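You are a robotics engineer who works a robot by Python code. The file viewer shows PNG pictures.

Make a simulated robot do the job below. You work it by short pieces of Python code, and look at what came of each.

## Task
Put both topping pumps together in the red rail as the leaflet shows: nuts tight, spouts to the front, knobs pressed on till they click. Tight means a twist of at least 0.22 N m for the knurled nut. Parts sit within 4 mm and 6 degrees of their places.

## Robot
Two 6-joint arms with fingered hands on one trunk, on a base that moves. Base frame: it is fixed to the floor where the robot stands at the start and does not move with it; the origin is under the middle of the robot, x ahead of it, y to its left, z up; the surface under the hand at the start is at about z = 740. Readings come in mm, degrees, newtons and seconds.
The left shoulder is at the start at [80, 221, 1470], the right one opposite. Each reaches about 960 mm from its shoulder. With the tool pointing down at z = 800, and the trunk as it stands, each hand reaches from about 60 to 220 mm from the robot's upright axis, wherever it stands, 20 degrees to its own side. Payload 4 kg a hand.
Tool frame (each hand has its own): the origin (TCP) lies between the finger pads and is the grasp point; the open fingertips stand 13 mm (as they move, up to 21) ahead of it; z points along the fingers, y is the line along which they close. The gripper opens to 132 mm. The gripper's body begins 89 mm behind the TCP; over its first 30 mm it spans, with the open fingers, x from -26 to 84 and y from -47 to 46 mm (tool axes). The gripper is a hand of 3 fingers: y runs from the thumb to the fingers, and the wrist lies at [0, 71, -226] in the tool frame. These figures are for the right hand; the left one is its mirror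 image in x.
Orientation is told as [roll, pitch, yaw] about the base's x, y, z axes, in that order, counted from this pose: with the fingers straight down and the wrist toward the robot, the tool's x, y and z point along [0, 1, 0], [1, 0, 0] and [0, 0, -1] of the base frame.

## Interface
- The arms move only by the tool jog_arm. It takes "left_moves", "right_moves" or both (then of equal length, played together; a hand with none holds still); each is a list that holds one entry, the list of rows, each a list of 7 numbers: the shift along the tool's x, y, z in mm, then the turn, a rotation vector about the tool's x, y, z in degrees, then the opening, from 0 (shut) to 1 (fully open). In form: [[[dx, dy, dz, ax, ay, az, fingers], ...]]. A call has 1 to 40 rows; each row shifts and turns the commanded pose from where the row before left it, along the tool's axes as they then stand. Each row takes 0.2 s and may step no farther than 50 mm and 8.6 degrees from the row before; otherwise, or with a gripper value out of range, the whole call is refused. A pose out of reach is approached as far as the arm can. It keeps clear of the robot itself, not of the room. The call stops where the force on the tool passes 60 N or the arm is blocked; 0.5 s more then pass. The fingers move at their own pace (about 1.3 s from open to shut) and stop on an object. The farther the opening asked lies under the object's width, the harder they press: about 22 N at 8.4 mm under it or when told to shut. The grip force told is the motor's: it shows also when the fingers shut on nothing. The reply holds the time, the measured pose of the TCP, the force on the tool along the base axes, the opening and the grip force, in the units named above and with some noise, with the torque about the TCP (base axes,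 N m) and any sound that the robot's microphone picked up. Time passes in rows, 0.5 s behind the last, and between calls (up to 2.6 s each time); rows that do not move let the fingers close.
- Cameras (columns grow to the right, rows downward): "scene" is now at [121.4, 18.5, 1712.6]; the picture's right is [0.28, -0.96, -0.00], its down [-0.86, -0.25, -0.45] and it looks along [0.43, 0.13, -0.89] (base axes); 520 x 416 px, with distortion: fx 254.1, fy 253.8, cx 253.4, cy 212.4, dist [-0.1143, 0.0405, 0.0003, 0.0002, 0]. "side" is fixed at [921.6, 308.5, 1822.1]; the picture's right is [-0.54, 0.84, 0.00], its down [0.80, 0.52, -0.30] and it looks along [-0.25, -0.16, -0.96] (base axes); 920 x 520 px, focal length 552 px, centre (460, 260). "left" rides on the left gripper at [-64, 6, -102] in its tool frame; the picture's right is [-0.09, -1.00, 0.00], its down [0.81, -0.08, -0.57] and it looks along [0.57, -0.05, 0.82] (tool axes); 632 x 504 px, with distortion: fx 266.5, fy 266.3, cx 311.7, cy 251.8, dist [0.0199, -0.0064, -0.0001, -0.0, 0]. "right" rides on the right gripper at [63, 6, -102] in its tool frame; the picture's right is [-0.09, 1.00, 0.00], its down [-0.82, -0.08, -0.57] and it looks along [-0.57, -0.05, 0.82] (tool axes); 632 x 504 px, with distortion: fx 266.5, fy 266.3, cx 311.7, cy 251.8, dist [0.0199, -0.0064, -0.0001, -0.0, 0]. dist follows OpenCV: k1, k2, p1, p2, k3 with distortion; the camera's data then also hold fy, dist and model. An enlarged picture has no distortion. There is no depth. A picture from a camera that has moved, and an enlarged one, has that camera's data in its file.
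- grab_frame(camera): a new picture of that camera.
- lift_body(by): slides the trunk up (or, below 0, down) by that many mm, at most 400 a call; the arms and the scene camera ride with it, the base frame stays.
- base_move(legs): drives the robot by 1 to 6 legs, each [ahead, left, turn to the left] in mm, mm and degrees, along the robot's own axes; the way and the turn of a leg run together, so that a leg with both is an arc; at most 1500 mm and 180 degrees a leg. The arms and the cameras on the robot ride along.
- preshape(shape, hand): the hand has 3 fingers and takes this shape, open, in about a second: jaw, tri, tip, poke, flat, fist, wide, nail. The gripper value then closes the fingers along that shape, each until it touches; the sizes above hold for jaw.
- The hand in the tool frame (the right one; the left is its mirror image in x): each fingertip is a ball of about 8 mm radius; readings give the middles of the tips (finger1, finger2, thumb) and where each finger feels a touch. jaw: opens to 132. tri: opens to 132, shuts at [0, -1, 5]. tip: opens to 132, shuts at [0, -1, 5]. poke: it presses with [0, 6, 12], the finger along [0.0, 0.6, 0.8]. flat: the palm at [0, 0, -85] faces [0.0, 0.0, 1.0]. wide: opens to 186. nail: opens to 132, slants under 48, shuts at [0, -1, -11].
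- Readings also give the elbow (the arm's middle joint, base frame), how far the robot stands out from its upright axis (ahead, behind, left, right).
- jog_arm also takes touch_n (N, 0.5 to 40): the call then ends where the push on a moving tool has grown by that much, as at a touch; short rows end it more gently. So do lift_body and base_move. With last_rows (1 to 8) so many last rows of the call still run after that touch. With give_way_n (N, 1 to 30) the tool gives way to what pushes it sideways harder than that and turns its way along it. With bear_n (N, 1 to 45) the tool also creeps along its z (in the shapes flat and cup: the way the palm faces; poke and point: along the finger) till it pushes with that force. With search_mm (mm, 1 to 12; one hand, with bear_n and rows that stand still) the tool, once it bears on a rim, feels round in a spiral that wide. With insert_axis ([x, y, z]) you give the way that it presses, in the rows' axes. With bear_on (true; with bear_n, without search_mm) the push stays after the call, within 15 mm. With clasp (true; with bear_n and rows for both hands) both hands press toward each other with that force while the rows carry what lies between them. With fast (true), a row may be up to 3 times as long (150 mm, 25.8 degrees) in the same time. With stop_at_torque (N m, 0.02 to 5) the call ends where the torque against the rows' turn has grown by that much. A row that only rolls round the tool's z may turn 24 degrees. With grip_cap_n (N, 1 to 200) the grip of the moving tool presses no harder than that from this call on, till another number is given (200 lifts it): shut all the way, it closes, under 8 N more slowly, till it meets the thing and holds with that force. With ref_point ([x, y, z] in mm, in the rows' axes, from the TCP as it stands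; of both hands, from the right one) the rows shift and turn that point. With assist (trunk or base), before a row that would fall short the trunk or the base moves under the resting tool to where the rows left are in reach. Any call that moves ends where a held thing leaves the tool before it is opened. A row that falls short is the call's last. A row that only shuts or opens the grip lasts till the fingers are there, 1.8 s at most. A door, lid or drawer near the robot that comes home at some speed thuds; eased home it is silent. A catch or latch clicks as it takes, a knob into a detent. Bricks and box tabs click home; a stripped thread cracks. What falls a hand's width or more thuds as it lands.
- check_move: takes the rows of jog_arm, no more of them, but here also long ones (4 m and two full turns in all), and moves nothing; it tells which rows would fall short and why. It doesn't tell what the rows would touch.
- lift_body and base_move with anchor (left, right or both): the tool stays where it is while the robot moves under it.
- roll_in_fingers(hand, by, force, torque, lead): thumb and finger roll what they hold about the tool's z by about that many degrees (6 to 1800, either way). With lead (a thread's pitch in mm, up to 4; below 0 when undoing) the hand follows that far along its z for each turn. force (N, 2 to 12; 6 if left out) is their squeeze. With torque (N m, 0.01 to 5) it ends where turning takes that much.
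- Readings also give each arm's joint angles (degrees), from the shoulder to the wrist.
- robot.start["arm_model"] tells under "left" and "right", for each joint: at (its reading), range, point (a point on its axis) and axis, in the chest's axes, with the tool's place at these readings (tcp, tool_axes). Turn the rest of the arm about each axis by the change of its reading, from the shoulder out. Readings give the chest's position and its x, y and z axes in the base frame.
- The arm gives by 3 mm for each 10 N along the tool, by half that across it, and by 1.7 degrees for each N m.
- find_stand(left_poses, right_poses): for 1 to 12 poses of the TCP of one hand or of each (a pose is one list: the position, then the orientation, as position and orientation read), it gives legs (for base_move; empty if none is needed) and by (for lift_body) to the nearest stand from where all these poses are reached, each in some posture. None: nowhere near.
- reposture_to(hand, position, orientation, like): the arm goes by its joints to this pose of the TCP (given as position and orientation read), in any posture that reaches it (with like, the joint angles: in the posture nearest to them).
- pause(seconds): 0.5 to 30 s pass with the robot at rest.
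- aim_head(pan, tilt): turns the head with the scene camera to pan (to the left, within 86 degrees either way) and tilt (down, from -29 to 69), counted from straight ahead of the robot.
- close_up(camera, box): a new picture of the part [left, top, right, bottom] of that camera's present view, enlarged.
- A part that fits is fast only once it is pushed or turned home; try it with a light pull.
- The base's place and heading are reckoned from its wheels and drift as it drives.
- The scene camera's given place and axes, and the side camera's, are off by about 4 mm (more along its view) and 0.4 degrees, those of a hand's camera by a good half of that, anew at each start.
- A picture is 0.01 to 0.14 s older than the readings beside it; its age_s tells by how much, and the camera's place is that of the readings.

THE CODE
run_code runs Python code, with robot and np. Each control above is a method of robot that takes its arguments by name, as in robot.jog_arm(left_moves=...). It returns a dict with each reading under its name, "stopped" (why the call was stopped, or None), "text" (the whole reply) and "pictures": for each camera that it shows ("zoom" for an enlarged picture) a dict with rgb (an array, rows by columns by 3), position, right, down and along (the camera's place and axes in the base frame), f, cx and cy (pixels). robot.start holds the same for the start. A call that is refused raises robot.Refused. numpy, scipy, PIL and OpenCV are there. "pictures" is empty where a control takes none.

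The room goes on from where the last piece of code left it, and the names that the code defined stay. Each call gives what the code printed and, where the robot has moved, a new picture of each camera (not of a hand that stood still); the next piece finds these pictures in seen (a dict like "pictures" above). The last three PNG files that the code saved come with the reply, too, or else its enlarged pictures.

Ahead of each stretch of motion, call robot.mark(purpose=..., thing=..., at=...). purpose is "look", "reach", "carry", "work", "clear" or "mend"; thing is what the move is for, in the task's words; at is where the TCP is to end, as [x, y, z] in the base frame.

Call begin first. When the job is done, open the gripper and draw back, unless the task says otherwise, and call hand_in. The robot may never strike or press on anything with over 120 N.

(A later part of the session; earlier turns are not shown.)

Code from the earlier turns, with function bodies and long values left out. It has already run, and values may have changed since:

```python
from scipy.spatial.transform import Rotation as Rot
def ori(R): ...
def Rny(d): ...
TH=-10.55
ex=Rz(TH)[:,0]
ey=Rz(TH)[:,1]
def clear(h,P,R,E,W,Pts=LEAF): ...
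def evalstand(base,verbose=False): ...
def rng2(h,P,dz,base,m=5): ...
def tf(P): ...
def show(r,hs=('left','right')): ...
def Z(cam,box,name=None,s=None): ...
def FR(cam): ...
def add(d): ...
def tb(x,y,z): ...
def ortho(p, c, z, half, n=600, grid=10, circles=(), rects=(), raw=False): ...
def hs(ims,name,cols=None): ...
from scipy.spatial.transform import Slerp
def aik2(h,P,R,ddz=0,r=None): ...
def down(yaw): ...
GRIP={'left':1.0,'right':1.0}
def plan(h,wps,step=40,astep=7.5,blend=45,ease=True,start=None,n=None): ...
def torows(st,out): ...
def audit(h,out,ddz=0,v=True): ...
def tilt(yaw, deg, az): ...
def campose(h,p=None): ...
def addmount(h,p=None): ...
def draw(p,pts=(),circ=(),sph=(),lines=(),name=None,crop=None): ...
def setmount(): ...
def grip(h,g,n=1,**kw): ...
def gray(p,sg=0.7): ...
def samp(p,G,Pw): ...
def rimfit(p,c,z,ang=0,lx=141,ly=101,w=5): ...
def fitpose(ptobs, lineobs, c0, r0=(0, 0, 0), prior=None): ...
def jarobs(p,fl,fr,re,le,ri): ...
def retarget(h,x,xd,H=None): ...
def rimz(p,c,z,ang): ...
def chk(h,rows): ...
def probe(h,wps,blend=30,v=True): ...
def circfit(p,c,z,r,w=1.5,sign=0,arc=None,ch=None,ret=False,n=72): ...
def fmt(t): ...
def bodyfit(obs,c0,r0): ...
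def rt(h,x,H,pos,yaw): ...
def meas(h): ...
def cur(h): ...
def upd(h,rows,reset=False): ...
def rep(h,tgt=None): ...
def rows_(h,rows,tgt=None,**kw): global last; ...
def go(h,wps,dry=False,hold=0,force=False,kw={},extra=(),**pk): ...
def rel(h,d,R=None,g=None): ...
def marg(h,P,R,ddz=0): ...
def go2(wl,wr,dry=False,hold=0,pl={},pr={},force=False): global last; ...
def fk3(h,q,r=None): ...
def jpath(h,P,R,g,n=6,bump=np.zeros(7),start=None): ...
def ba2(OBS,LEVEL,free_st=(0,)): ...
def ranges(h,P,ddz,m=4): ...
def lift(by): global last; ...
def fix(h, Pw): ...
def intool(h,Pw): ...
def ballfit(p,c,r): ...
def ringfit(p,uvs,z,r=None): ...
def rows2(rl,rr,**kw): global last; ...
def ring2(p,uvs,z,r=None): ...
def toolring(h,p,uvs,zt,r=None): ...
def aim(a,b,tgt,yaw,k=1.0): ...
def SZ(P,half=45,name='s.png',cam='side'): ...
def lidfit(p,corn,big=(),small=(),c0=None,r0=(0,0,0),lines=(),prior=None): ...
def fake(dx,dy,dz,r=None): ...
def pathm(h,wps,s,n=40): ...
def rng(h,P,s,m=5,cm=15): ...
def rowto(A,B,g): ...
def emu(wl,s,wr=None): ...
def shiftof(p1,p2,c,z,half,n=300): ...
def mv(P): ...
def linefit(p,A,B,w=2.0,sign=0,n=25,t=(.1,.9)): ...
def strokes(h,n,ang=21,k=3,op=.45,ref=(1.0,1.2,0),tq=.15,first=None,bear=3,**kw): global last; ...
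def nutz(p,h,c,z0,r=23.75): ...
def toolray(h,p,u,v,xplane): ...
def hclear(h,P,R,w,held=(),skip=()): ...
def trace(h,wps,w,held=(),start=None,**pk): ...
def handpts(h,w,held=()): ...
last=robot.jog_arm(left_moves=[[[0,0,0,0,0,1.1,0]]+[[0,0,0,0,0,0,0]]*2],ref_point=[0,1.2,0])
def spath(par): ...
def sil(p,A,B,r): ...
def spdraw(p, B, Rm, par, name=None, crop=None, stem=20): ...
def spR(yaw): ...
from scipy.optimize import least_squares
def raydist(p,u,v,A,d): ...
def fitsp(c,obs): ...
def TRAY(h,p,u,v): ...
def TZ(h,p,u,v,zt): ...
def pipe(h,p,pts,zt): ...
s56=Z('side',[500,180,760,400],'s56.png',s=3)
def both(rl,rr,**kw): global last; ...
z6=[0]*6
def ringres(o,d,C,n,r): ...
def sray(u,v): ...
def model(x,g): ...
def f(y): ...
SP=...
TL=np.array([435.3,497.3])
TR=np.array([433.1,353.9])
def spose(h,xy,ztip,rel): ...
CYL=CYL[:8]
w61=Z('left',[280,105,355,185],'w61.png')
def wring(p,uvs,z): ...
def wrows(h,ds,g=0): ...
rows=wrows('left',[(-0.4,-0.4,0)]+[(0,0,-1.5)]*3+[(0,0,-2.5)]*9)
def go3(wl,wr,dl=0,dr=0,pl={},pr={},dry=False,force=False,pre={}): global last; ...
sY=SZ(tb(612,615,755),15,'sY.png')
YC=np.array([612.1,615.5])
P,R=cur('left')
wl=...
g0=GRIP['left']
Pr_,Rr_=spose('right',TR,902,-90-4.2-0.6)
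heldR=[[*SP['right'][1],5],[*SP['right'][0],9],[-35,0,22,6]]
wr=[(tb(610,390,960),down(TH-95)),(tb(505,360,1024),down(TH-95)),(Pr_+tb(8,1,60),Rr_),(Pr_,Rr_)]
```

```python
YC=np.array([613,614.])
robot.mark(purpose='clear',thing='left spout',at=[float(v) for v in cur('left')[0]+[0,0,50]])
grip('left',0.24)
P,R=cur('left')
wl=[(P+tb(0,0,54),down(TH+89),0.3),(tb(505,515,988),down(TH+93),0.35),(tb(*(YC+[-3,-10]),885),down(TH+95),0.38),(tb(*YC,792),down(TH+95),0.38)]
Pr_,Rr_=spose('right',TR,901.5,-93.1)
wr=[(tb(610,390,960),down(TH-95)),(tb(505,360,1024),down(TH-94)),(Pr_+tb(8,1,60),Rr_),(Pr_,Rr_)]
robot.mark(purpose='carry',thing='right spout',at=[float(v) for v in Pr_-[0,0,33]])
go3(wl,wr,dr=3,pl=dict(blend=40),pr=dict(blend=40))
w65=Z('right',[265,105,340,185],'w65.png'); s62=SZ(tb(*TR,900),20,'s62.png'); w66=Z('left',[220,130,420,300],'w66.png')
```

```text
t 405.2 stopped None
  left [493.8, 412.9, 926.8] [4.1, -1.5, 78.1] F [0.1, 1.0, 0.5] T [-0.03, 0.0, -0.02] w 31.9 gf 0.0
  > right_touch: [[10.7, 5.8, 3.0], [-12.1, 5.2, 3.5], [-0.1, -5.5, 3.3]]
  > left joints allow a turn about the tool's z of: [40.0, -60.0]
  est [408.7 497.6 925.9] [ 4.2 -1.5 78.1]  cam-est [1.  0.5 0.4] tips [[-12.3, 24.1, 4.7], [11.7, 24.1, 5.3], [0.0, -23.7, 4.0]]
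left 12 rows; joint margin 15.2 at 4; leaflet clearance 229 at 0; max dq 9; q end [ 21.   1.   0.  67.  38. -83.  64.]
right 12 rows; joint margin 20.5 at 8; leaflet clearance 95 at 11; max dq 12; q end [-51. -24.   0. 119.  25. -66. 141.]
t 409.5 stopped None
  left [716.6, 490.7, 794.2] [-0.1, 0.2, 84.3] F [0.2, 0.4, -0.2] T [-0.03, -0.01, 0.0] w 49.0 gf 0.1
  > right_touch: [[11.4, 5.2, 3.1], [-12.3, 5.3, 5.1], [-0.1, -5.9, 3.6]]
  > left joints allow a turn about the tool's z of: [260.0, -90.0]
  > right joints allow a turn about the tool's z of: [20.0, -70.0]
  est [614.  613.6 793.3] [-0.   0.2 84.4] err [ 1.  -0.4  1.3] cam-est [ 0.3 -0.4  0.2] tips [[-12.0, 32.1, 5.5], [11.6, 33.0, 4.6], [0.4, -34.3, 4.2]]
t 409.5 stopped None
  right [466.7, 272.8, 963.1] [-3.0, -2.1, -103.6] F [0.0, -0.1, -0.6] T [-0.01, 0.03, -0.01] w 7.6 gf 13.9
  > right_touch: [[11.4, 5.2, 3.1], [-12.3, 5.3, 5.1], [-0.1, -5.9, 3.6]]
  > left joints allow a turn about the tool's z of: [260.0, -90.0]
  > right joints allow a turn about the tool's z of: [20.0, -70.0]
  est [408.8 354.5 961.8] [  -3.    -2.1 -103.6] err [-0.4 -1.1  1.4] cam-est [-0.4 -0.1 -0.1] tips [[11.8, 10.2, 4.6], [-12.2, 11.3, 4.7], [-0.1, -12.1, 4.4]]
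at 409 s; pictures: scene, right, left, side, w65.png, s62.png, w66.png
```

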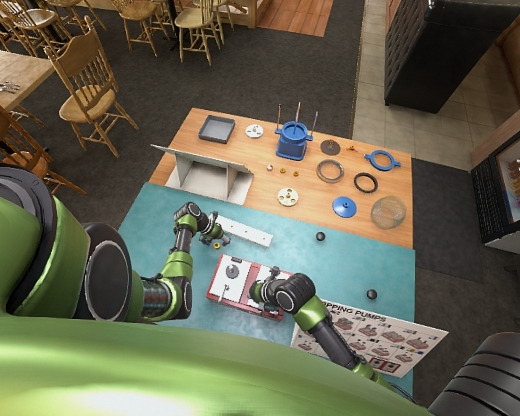

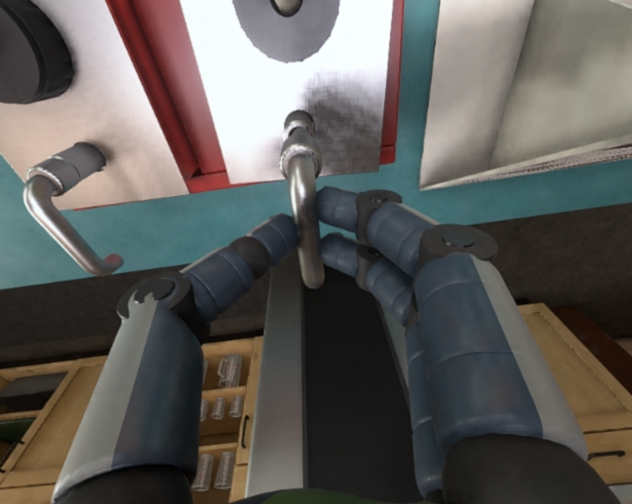

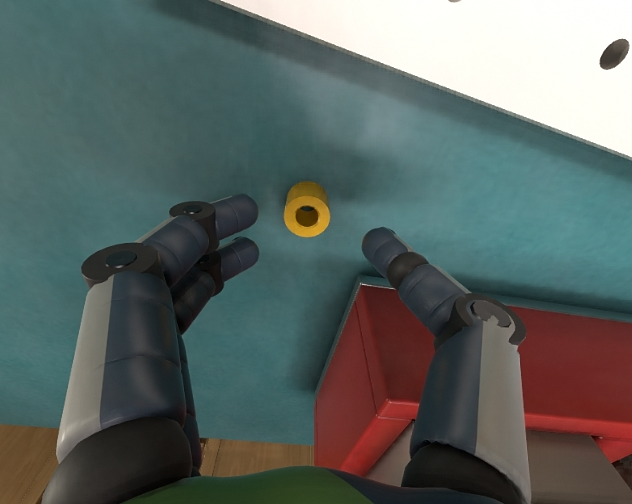

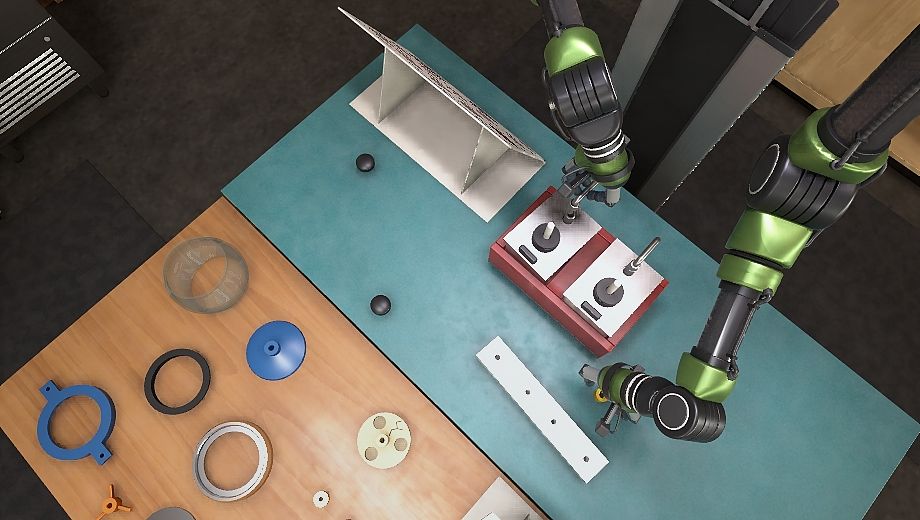

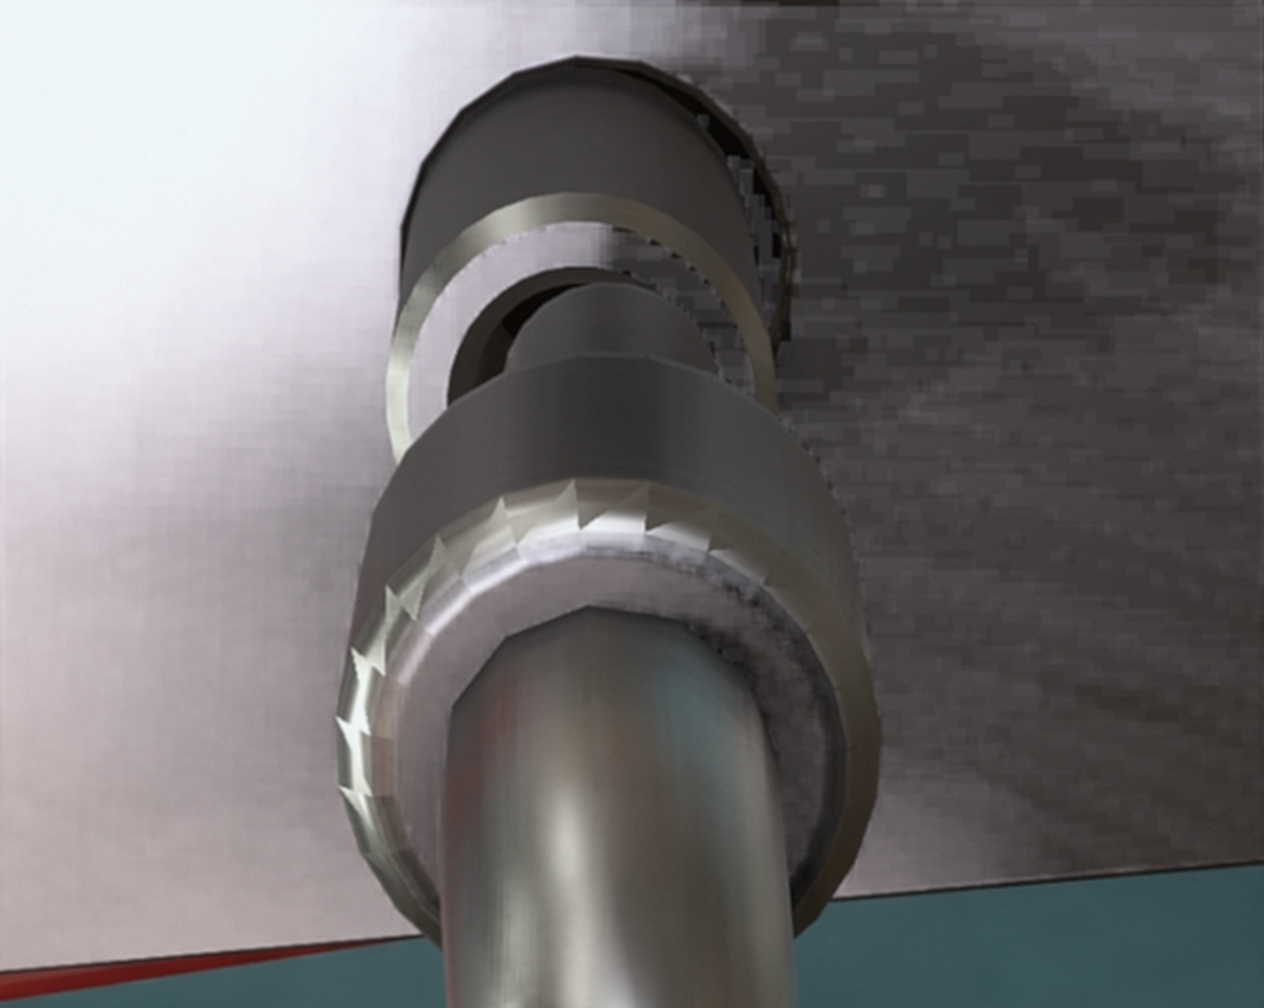

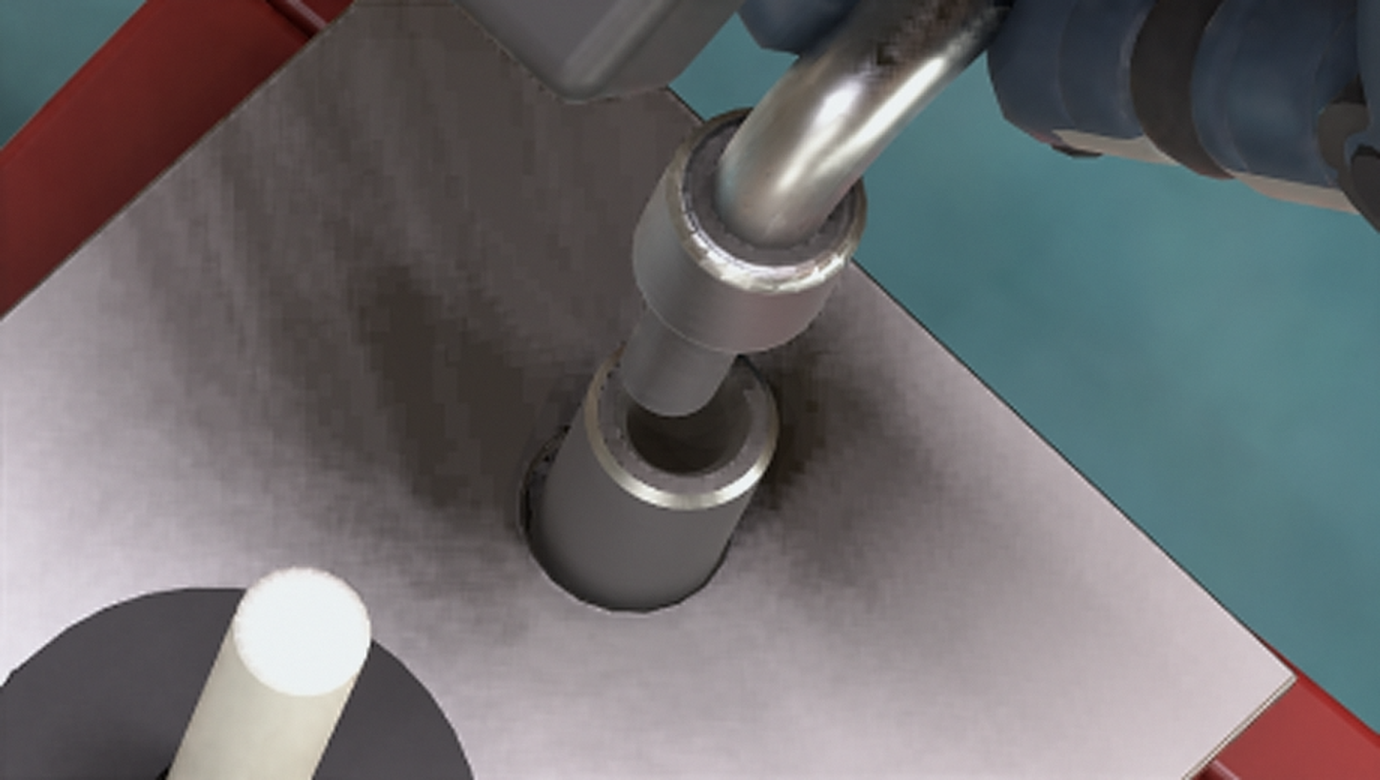

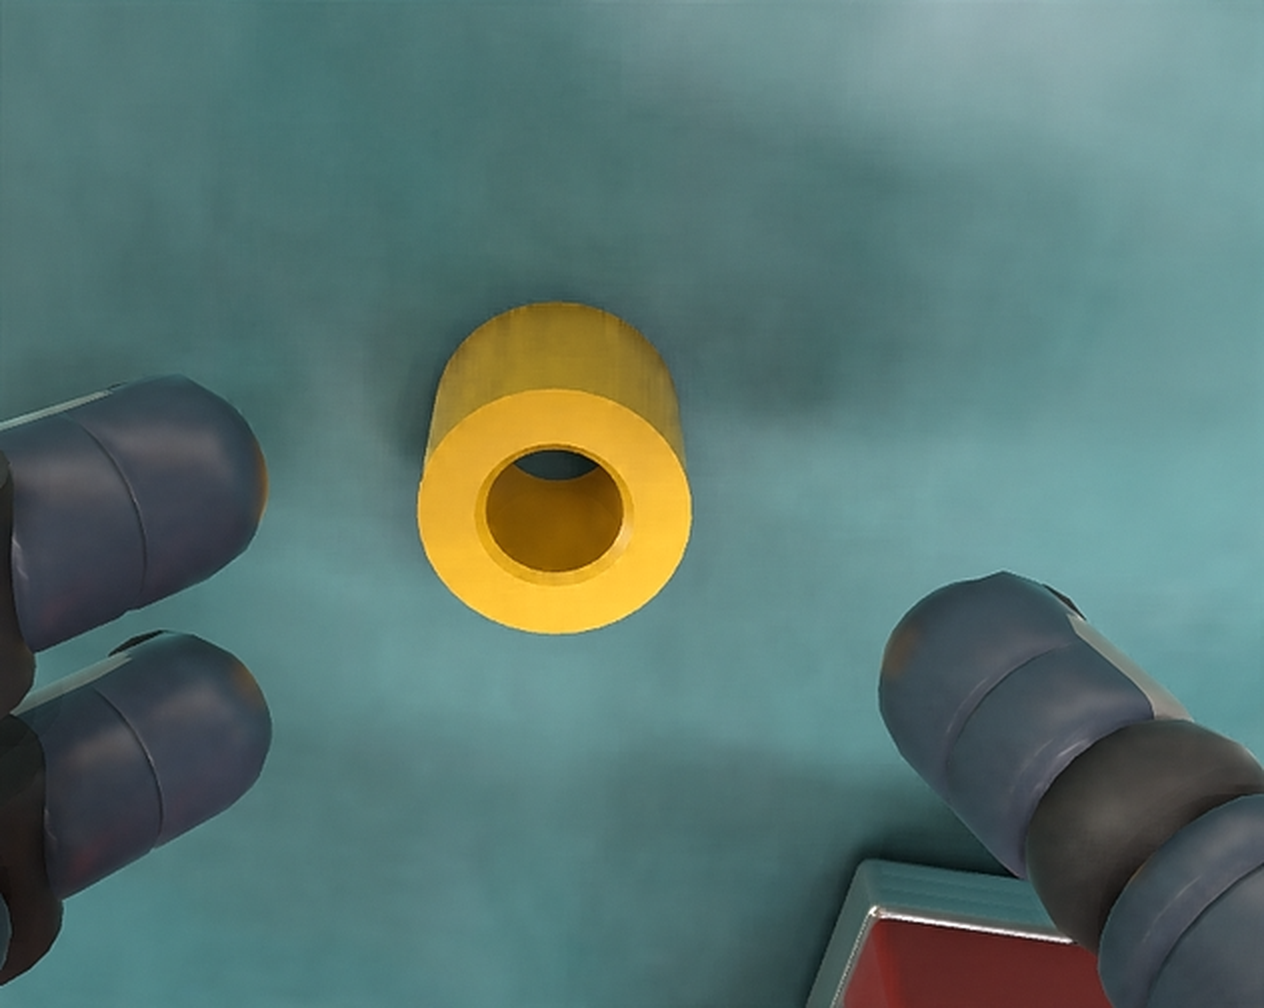

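```python
A=wring(w65,[(386,400),(582,192),(775,400),(420,280),(740,285),(395,460),(490,215),(680,222)],893.5); print(A)
As=wring(s62,[(585,410),(597,458),(635,495),(685,509),(735,498),(770,462),(778,420),(765,380),(600,367)],893.5); print(As)
st_=[(506,368),(520,330),(555,298),(608,282),(660,295),(698,330),(718,372)]
for zz in (899,901,903,905,907):
    B=wring(w65,st_,zz); Bs=wring(s62,[(623,375),(632,397),(650,411),(675,416),(700,408),(718,390)],zz)
    print(zz,(A-B)[:2].round(2),B[2].round(2),(As[:2]-Bs[:2]).round(2),Bs[2].round(2))
Bt=wring(s62,[(668,200),(680,245),(720,282),(770,293),(825,280),(860,235),(865,200),(700,125),(745,108)],941.5); print('collar top',Bt)
print(toolring('left',w66,[(418,512),(692,512),(555,390),(555,634),(460,425),(650,425),(458,598),(652,598)],31.8))
print(TZ('left',w66,557,302,53.3))
```

```text
[431.5 354.6   9. ]
[433.  353.8   9. ]
899 [-1.4  1.6] 4.86 [0.7 3.2] 4.58
901 [-1.9  1.7] 4.8 [-0.2  2.9] 4.57
903 [-2.5  1.8] 4.74 [-1.1  2.6] 4.56
905 [-3.   1.9] 4.68 [-2.   2.4] 4.55
907 [-3.5  1.9] 4.62 [-2.9  2.1] 4.54
collar top [433.2 351.8   8.9]
(array([ 2.8,  1.6, 31.8]), np.float64(13.07))
[-10.6   2.8  53.3]
at 409 s; pictures: none, as the robot has not moved
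```

```python
def rfit(p,uvs,r,z0):
    f=least_squares(lambda z:wring(p,uvs,z[0])[2]-r,[z0],diff_step=1e-4).x[0]; return np.r_[wring(p,uvs,f)[:2],f]
tR=rfit(w65,[(386,400),(582,192),(775,400),(420,280),(740,285),(395,460),(490,215),(680,222)],9,893.5)
cRr=rfit(w65,[(336,720),(352,648),(387,586),(438,535),(502,499),(575,480),(649,481),(881,742),(873,805),(339,788),(362,853),(845,880)],9,943); print('R',tR,cRr,cRr-tR)
tLl=rfit(w61,[(465,440),(843,440),(660,246),(790,305),(520,310),(800,565),(490,535)],9,893.5)
cLl=rfit(w61,[(364,850),(375,788),(405,731),(450,682),(507,644),(572,624),(641,622),(866,855),(862,915),(371,912),(392,968),(838,970)],9,943); print('L',tLl,cLl,cLl-tLl)
print(intool('right',tb(*cRr)),intool('right',tb(*tR)))
```

```text
R [431.3 354.7 893. ] [434.  353.2 946.9] [ 2.7 -1.4 54. ]
L [432.6 497.4 894.1] [433.3 498.3 945.9] [ 0.7  0.9 51.8]
[26.5 -0.8 13.4] [26.5 -3.9 67.3]
at 409 s; pictures: none, as the robot has not moved
```

```python
P,R=cur('right'); b=np.array([28.4,-2.0,53.0])
Rn=Rot.from_rotvec(np.radians(0.6*ex+1.0*ey)).as_matrix()@R
tip=P+R@b
poses=[]
sl=Slerp([0,1],Rot.from_matrix(np.array([R,Rn])))
zs=np.cumsum([2,2.5,2.5,3,2,2,2,3,4,4,4,3,2.5,2.5,2,2])
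for i,dz in enumerate(zs):
    t=min(1,(i+1)/3); Ri=sl(t).as_matrix(); poses.append((tip+tb(-3.4*t,1.9*t,-dz)-Ri@b,Ri,0.0))
rr=torows((P,R),poses)
rl=[[2.8/5,0.2/5,34.3/9,0,0,0,0.36]]*5+[[0,0,34.3/9,0,0,0,0.32]]*4+[[0,0,0,0,0,0,0.32]]*(len(rr)-9)
print(zs[-1])
both(rl,rr,touch_n=5,grip_cap_n=18)
w67=Z('right',[245,85,370,190],'w67.png'); s63=SZ(tb(*TR,900),20,'s63.png'); w68=Z('left',[220,150,420,320],'w68.png')
```

```text
43.0
t 413.3 stopped stopped in row 16 (right hand): the force on the tool changed by as much as was asked; the commanded pose now lies on the row's line, as far along as the tool got
  left [713.3, 490.6, 755.8] [-0.1, 0.2, 84.3] F [-0.7, -0.5, -0.5] T [-0.04, 0.0, -0.01] w 43.0 gf 0.0
  > right_touch: [[11.2, 5.2, 1.7], [-11.7, 4.8, 4.1], [0.2, -4.5, 1.5]]
  > left joints allow a turn about the tool's z of: [250.0, -80.0]
  > right joints allow a turn about the tool's z of: [20.0, -80.0]
  > stopped in row 16 (right hand): the force on the tool changed by as much as was asked; the commanded pose now lies on the row's line, as far along as the tool got
  est [611.2 613.1 756.1] [-0.1  0.2 84.3]  cam-est [-0.3  0.1  0.3] tips [[-12.0, 29.2, 4.7], [12.0, 29.5, 5.4], [-0.2, -30.2, 4.2]]
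t 413.3 stopped stopped in row 16 (right hand): the force on the tool changed by as much as was asked; the commanded pose now lies on the row's line, as far along as the tool got
  right [465.5, 276.7, 921.1] [-4.3, -1.5, -103.7] F [-1.2, -0.4, 1.8] T [0.0, 0.03, -0.02] w 9.5 gf 17.3
  > right_touch: [[11.2, 5.2, 1.7], [-11.7, 4.8, 4.1], [0.2, -4.5, 1.5]]
  > left joints allow a turn about the tool's z of: [250.0, -80.0]
  > right joints allow a turn about the tool's z of: [20.0, -80.0]
  > stopped in row 16 (right hand): the force on the tool changed by as much as was asked; the commanded pose now lies on the row's line, as far along as the tool got
  est [406.8 357.  921.8] [  -4.3   -1.5 -103.7]  cam-est [-0.2 -0.3  0.7] tips [[11.6, 11.1, 4.3], [-12.2, 11.3, 4.7], [-0.1, -11.3, 3.2]]
at 414 s; pictures: scene, right, left, side, w67.png, s63.png, w68.png
```

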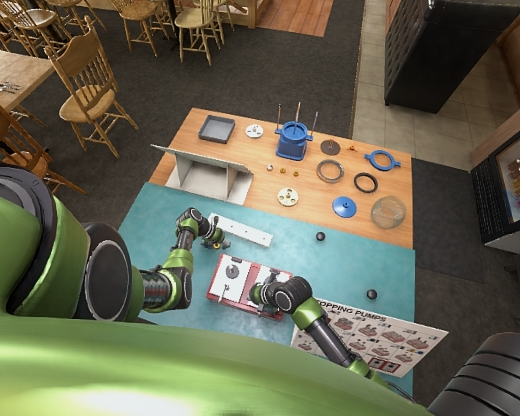

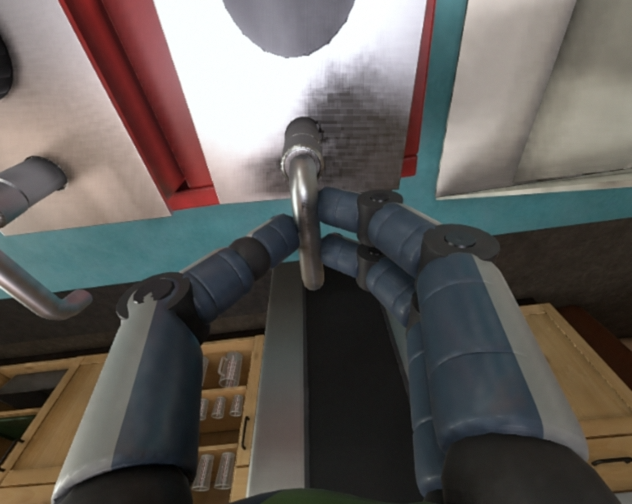

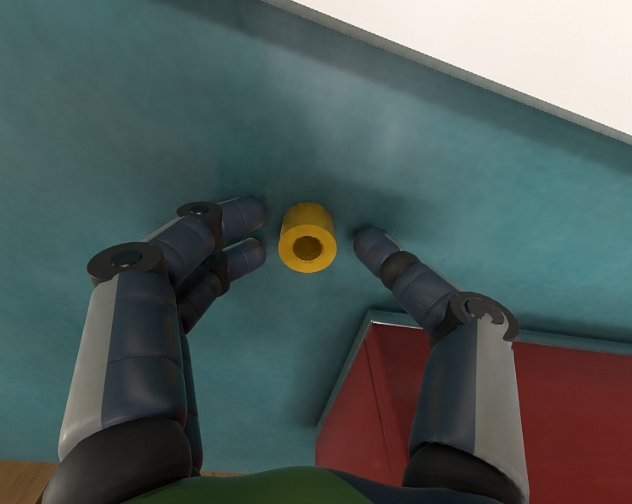

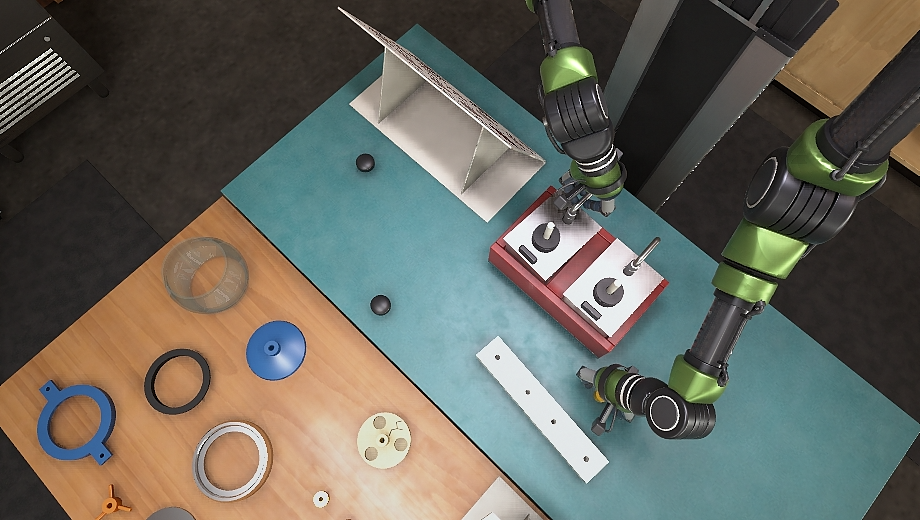

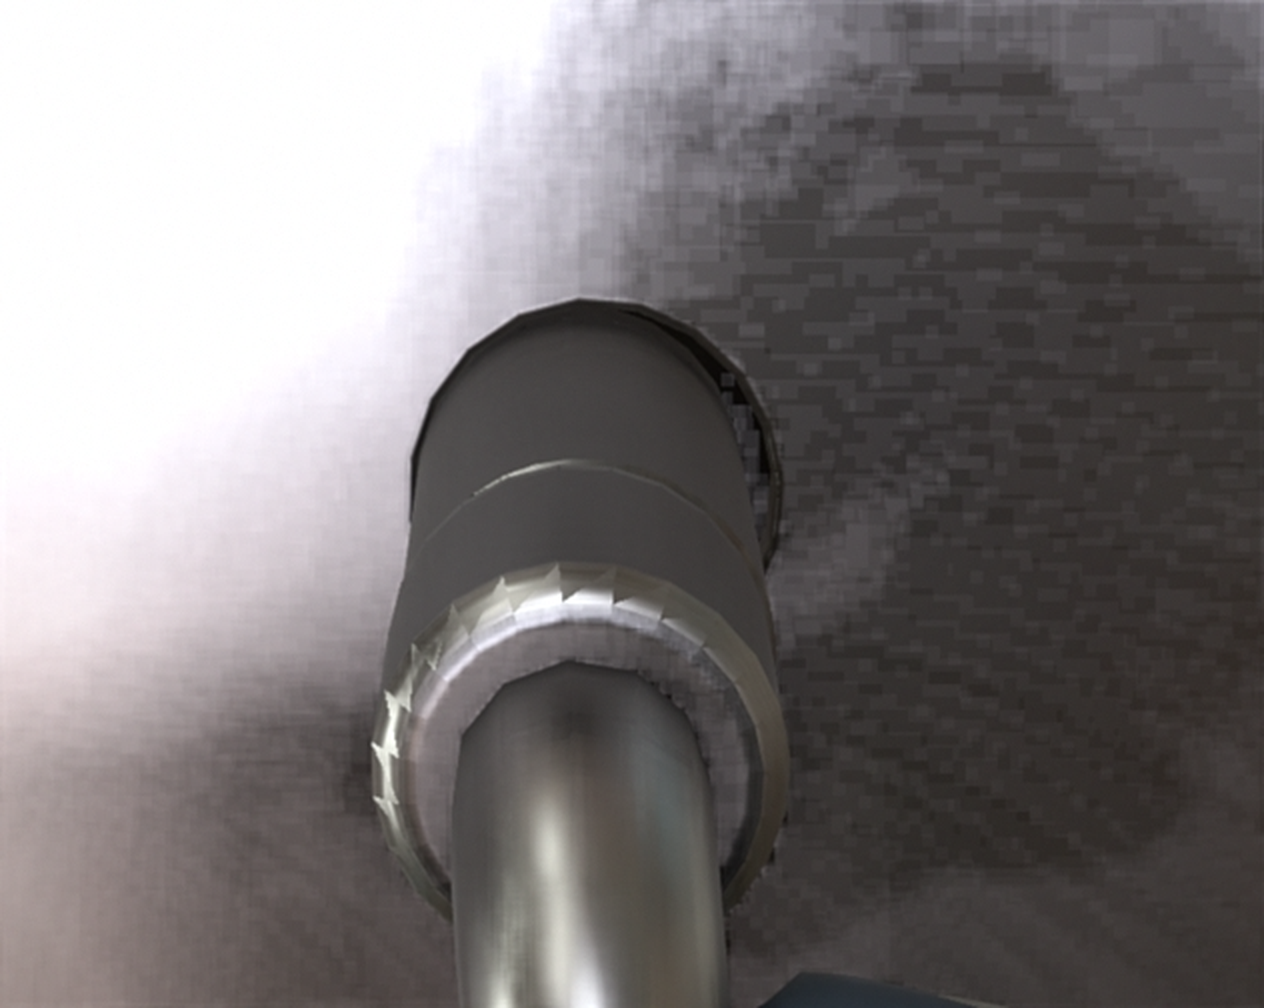

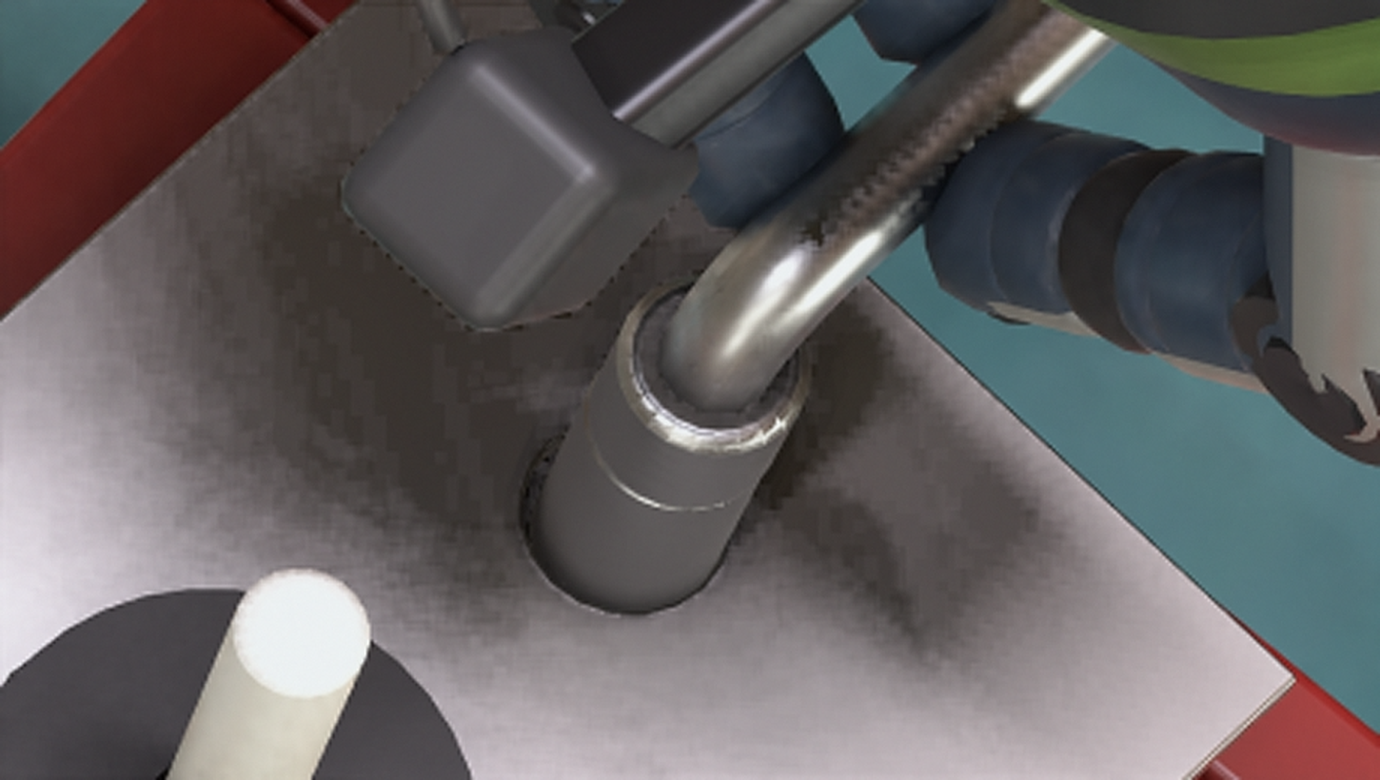

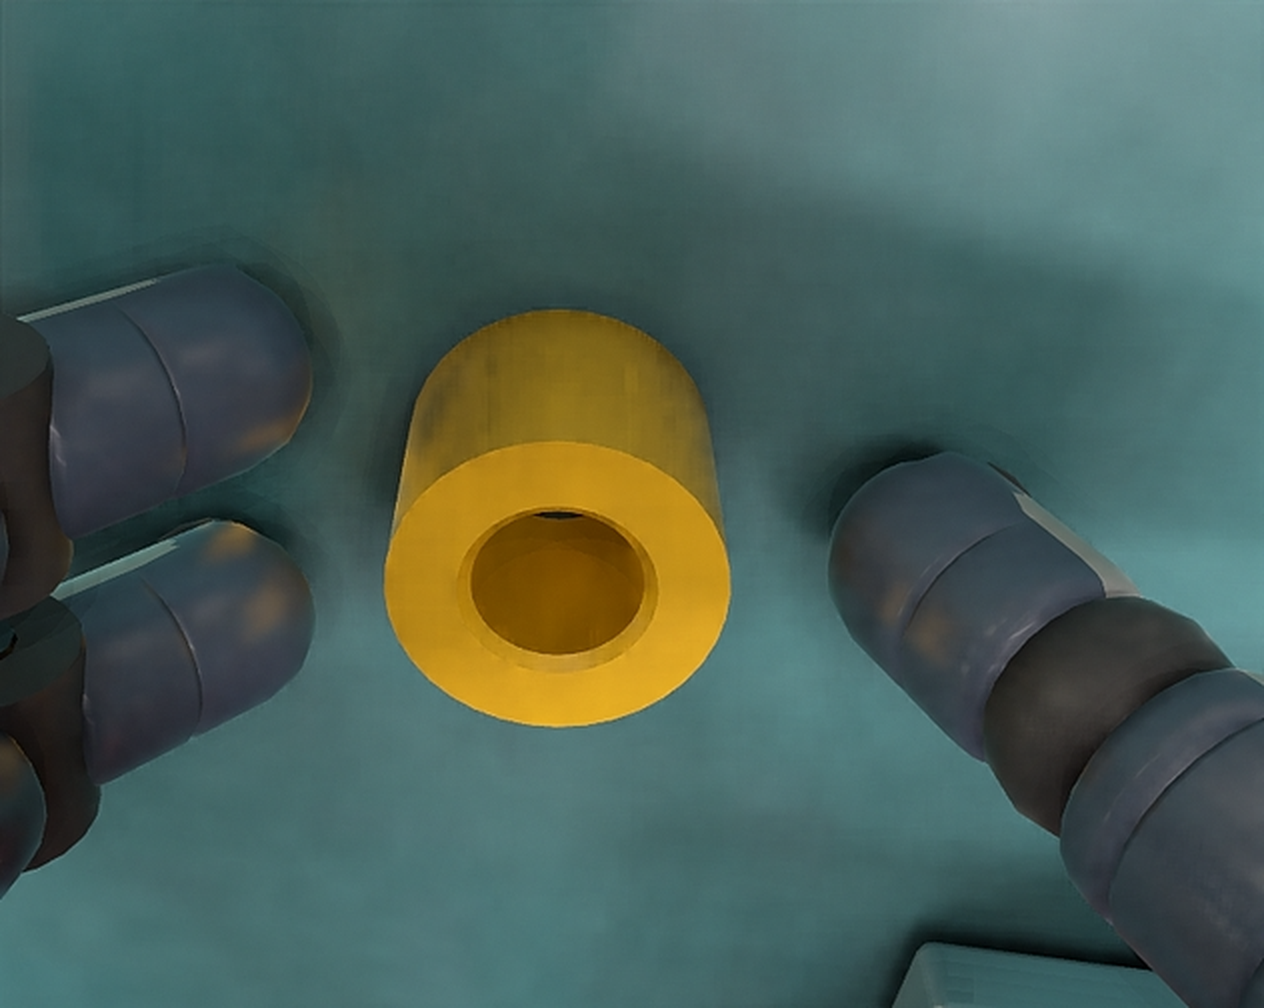

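```python
print(toolring('left',w68,[(385,580),(731,580),(558,441),(558,727),(435,480),(680,480),(437,685),(680,685)],-5.4))
print(toolring('left',w68,[(385,580),(731,580),(558,441),(558,727),(435,480),(680,480),(437,685),(680,685)],-4))
print(TZ('left',w68,562,309,16.1))
print(circfit(s56,(304,293),752.6,13,w=2.5,arc=(-60,120)),circfit(s56,(304,293),752.6,6.5,w=2.5,arc=(-60,120)))
CYL+= [(x,497+ (435-x)*.023,6,930) for x in (435,420,405,390,375)]+[(x,354+(433-x)*.065,6,930) for x in (433,418,403,388,373)]
CYL[1]=(493.7,348.8,6,943); CYL[0]=(493.7,348.8,25,894)
for yw in range(-140,40,10):
    o=[]
    for Pp in ((303.5,293,754.5),(303.5,293,830),(495,495,975),(495,495,905)):
        q,m,E,W=aik2('right',tb(*Pp),down(TH+yw)); o.append((round(m),round(clear('right',tb(*Pp),down(TH+yw),E,W)),hclear('right',tb(*Pp),down(TH+yw),45,skip=(7,3,4))))
    print(yw,o)
```

```text
(array([-0.6,  1. , -5.4]), np.float64(13.09))
(array([ 0.4,  1. , -4. ]), np.float64(13.27))
[-13.8   2.2  16.1]
(array([302.6, 293.6]), np.float64(13.039889405377656), 37) (array([303.5, 294.2]), np.float64(6.465400671090961), 43)
-140 [(5, 18, (26, 'cyl17')), (5, 44, (26, 'cyl17')), (18, 170, (38, 'cyl8')), (22, 144, (10, 'cyl8'))]
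-130 [(8, 14, (27, 'cyl17')), (8, 38, (27, 'cyl17')), (5, 167, (40, 'cyl8')), (8, 140, (14, 'box4'))]
-120 [(12, 16, (29, 'box0')), (12, 36, (30, 'cyl17')), (-8, 165, (44, 'cyl8')), (-8, 136, (19, 'box4'))]
-110 [(18, 22, (21, 'box0')), (18, 39, (36, 'cyl17')), (5, 162, (47, 'cyl8')), (8, 133, (22, 'box2'))]
-100 [(0, 32, (16, 'box0')), (-3, 45, (43, 'cyl17')), (18, 159, (52, 'cyl8')), (22, 130, (22, 'box2'))]
-90 [(31, 35, (15, 'box0')), (20, 53, (48, 'cyl17')), (30, 157, (56, 'cyl8')), (36, 128, (21, 'box4'))]
-80 [(37, 35, (14, 'box1')), (31, 59, (38, 'cyl17')), (41, 155, (59, 'cyl8')), (47, 127, (16, 'box4'))]
-70 [(38, 35, (16, 'box0')), (32, 59, (28, 'cyl17')), (37, 154, (55, 'cyl8')), (47, 127, (12, 'box4'))]
-60 [(39, 31, (18, 'box0')), (33, 59, (19, 'cyl17')), (31, 153, (51, 'cyl8')), (40, 128, (9, 'box4'))]
-50 [(41, 23, (12, 'cyl17')), (34, 59, (12, 'cyl17')), (25, 153, (47, 'cyl8')), (34, 130, (7, 'box4'))]
-40 [(42, 17, (10, 'cyl17')), (36, 53, (10, 'cyl17')), (19, 151, (43, 'cyl8')), (28, 133, (6, 'box4'))]
-30 [(42, 15, (13, 'cyl17')), (38, 50, (14, 'cyl17')), (13, 150, (41, 'cyl8')), (22, 137, (6, 'box4'))]
-20 [(40, 17, (18, 'box0')), (32, 50, (21, 'cyl17')), (7, 149, (38, 'cyl8')), (16, 142, (4, 'cyl8'))]
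-10 [(36, 22, (18, 'box0')), (26, 53, (28, 'box0')), (2, 149, (37, 'cyl8')), (11, 147, (-1, 'cyl8'))]
0 [(32, 31, (19, 'box0')), (21, 59, (30, 'box0')), (-3, 150, (37, 'cyl8')), (7, 151, (-2, 'cyl8'))]
10 [(27, 35, (14, 'cyl17')), (16, 59, (28, 'box0')), (-8, 152, (38, 'cyl8')), (3, 153, (1, 'cyl8'))]
20 [(24, 35, (6, 'cyl17')), (12, 59, (26, 'cyl17')), (-12, 154, (39, 'cyl8')), (0, 156, (5, 'box4'))]
30 [(21, 35, (1, 'cyl17')), (9, 59, (25, 'cyl17')), (-15, 157, (42, 'cyl8')), (-3, 160, (6, 'box4'))]
at 414 s; pictures: none, as the robot has not moved
```

```python
robot.mark(purpose='reach',thing='yellow collar',at=[float(v) for v in cur('left')[0]])
both([[-0.5,-0.3,0,0,0,0,0.25],z6+[0],z6+[0]],[z6+[0.15],z6+[0.25],z6+[0.25]],grip_cap_n=9)
w69=Z('left',[220,150,420,320],'w69.png')
BC=np.array([303.,293.8]); RR_=np.array([493.7,348.8]); RL_=np.array([495.6,494.8])
Rb=Rot.from_rotvec(np.radians(-3*ey)).as_matrix()@down(TH-85); print('cam corner',tf(tb(*BC,755)+Rb@[84,6,-113]),tf(tb(*BC,755)+down(TH-85)@[84,6,-113]))
Pl,Rl=cur('left'); Pr,Rr=cur('right')
wl=[(Pl+tb(0,0,110),None),(tb(565,490,975),down(TH+92)),(tb(*(RR_+[0,-1]),989),down(TH+90))]
wr=[(Pr+tb(-3,0,48),None,0.3),(tb(*(BC+[5,0]),950),Rb,0.38),(tb(*(BC+[-3,0]),880),Rb,0.38),(tb(*BC,785),Rb,0.38)]
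trace('left',wl,26,[[0,1,6,17]]); trace('right',wr,45,blend=30)
for d in (0,3): print(go3(wl,wr,dl=d,pr=dict(blend=30),dry=True))
```

```text
t 416.4 stopped None
  left [713.1, 490.5, 755.7] [-0.1, 0.2, 84.3] F [0.4, 0.0, 0.3] T [0.01, -0.01, 0.0] w 17.3 gf 6.7
  > left_touch: [[-8.7, 12.5, 5.6], [8.0, 11.3, 4.3], [0.4, -11.2, 3.7]]
  > left joints allow a turn about the tool's z of: [250.0, -80.0]
  > right joints allow a turn about the tool's z of: [20.0, -80.0]
  est [611.6 612.9 756.1] [-0.1  0.2 84.3]  cam-est [-0.6  0.4  0.3] tips [[-12.9, 17.3, 5.8], [12.3, 15.9, 4.9], [0.2, -18.5, 4.1]]
t 416.4 stopped None
  right [464.4, 275.3, 922.4] [-4.3, -1.5, -103.7] F [-0.7, 0.5, 0.5] T [0.01, 0.01, -0.03] w 35.5 gf 0.0
  > left_touch: [[-8.7, 12.5, 5.6], [8.0, 11.3, 4.3], [0.4, -11.2, 3.7]]
  > left joints allow a turn about the tool's z of: [250.0, -80.0]
  > right joints allow a turn about the tool's z of: [20.0, -80.0]
  est [406.7 356.5 921.8] [  -4.3   -1.5 -103.7]  cam-est [ 0.3 -1.6 -0.2] tips [[11.7, 24.1, 4.7], [-12.2, 24.9, 5.0], [0.2, -25.8, 3.1]]
cam corner [381.2 295.1 872.3] [387.2 295.1 868. ]
[612. 613. 776.] 95 [ 21.   3.  63.  39. -81.  62.] (-9, 'cyl6')
[612. 613. 814.] 95 [ 21.  -1.  73.  38. -87.  67.] (29, 'cyl6')
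[610. 609. 850.] 95 [ 21.  -3.  82.  39. -92.  71.] (45, 'box0')
[604. 592. 882.] 94 [ 18.  -6.  91.  39. -95.  76.] (47, 'box0')
[594. 567. 907.] 94 [ 14.  -9.  98.  40. -96.  81.] (41, 'box2')
[584. 540. 931.] 93 [ 10. -12. 104.  40. -96.  87.] (44, 'box4')
[574. 513. 954.] 93 [  5. -14. 110.  40. -96.  92.] (51, 'box4')
[561. 483. 971.] 92 [ -1. -16. 115.  40. -95.  98.] (43, 'cyl4')
[545. 450. 979.] 91 [ -8. -17. 117.  39. -91. 104.] (40, 'cyl4')
[528. 417. 982.] 91 [-16. -19. 119.  38. -87. 109.] (54, 'cyl1')
[512. 384. 985.] 91 [-24. -19. 120.  36. -83. 116.] (32, 'cyl1')
[499. 359. 988.] 90 [-30. -19. 120.  34. -80. 121.] (22, 'cyl1')
[494. 348. 989.] 90 [-33. -19. 120.  33. -79. 123.] (23, 'cyl1')
[405. 356. 942.] -93 [-51. -24. 116.  27. -64. 140.] (15, 'cyl14')
[388. 346. 966.] -92 [-54. -28. 122.  26. -65. 142.] (23, 'cyl16')
[359. 327. 960.] -89 [-59. -34. 125.  24. -59. 142.] (17, 'cyl17')
[329. 308. 954.] -87 [-68. -39. 126.  19. -51. 146.] (38, 'cyl17')
[307. 294. 931.] -85 [-78. -42. 123.  13. -43. 155.] (58, 'cyl17')
[302. 294. 896.] -85 [-80. -40. 116.  12. -37. 156.] (60, 'cyl17')
[301. 294. 860.] -85 [-81. -38. 109.  13. -32. 156.] (55, 'cyl17')
[302. 294. 824.] -85 [-80. -36. 101.  16. -27. 152.] (44, 'cyl17')
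[303. 294. 798.] -85 [-80. -33.  95.  19. -24. 148.] (25, 'cyl7')
[303. 294. 785.] -85 [-79. -32.  92.  21. -22. 146.] (15, 'cyl7')
left 13 rows; joint margin 18.7 at 6; leaflet clearance 90 at 12; max dq 11; q end [-33. -19.   0. 120.  33. -79. 123.]
right 10 rows; joint margin 15.5 at 5; leaflet clearance 44 at 9; max dq 10; q end [-79. -32.   0.  92.  21. -22. 146.]
True
left 13 rows; joint margin 18.7 at 6; leaflet clearance 90 at 12; max dq 11; q end [-33. -19.   0. 120.  33. -79. 123.]
right 10 rows; joint margin 15.5 at 5; leaflet clearance 44 at 9; max dq 10; q end [-79. -32.   0.  92.  21. -22. 146.]
True
at 416 s; pictures: scene, right, left, side, w69.png
```

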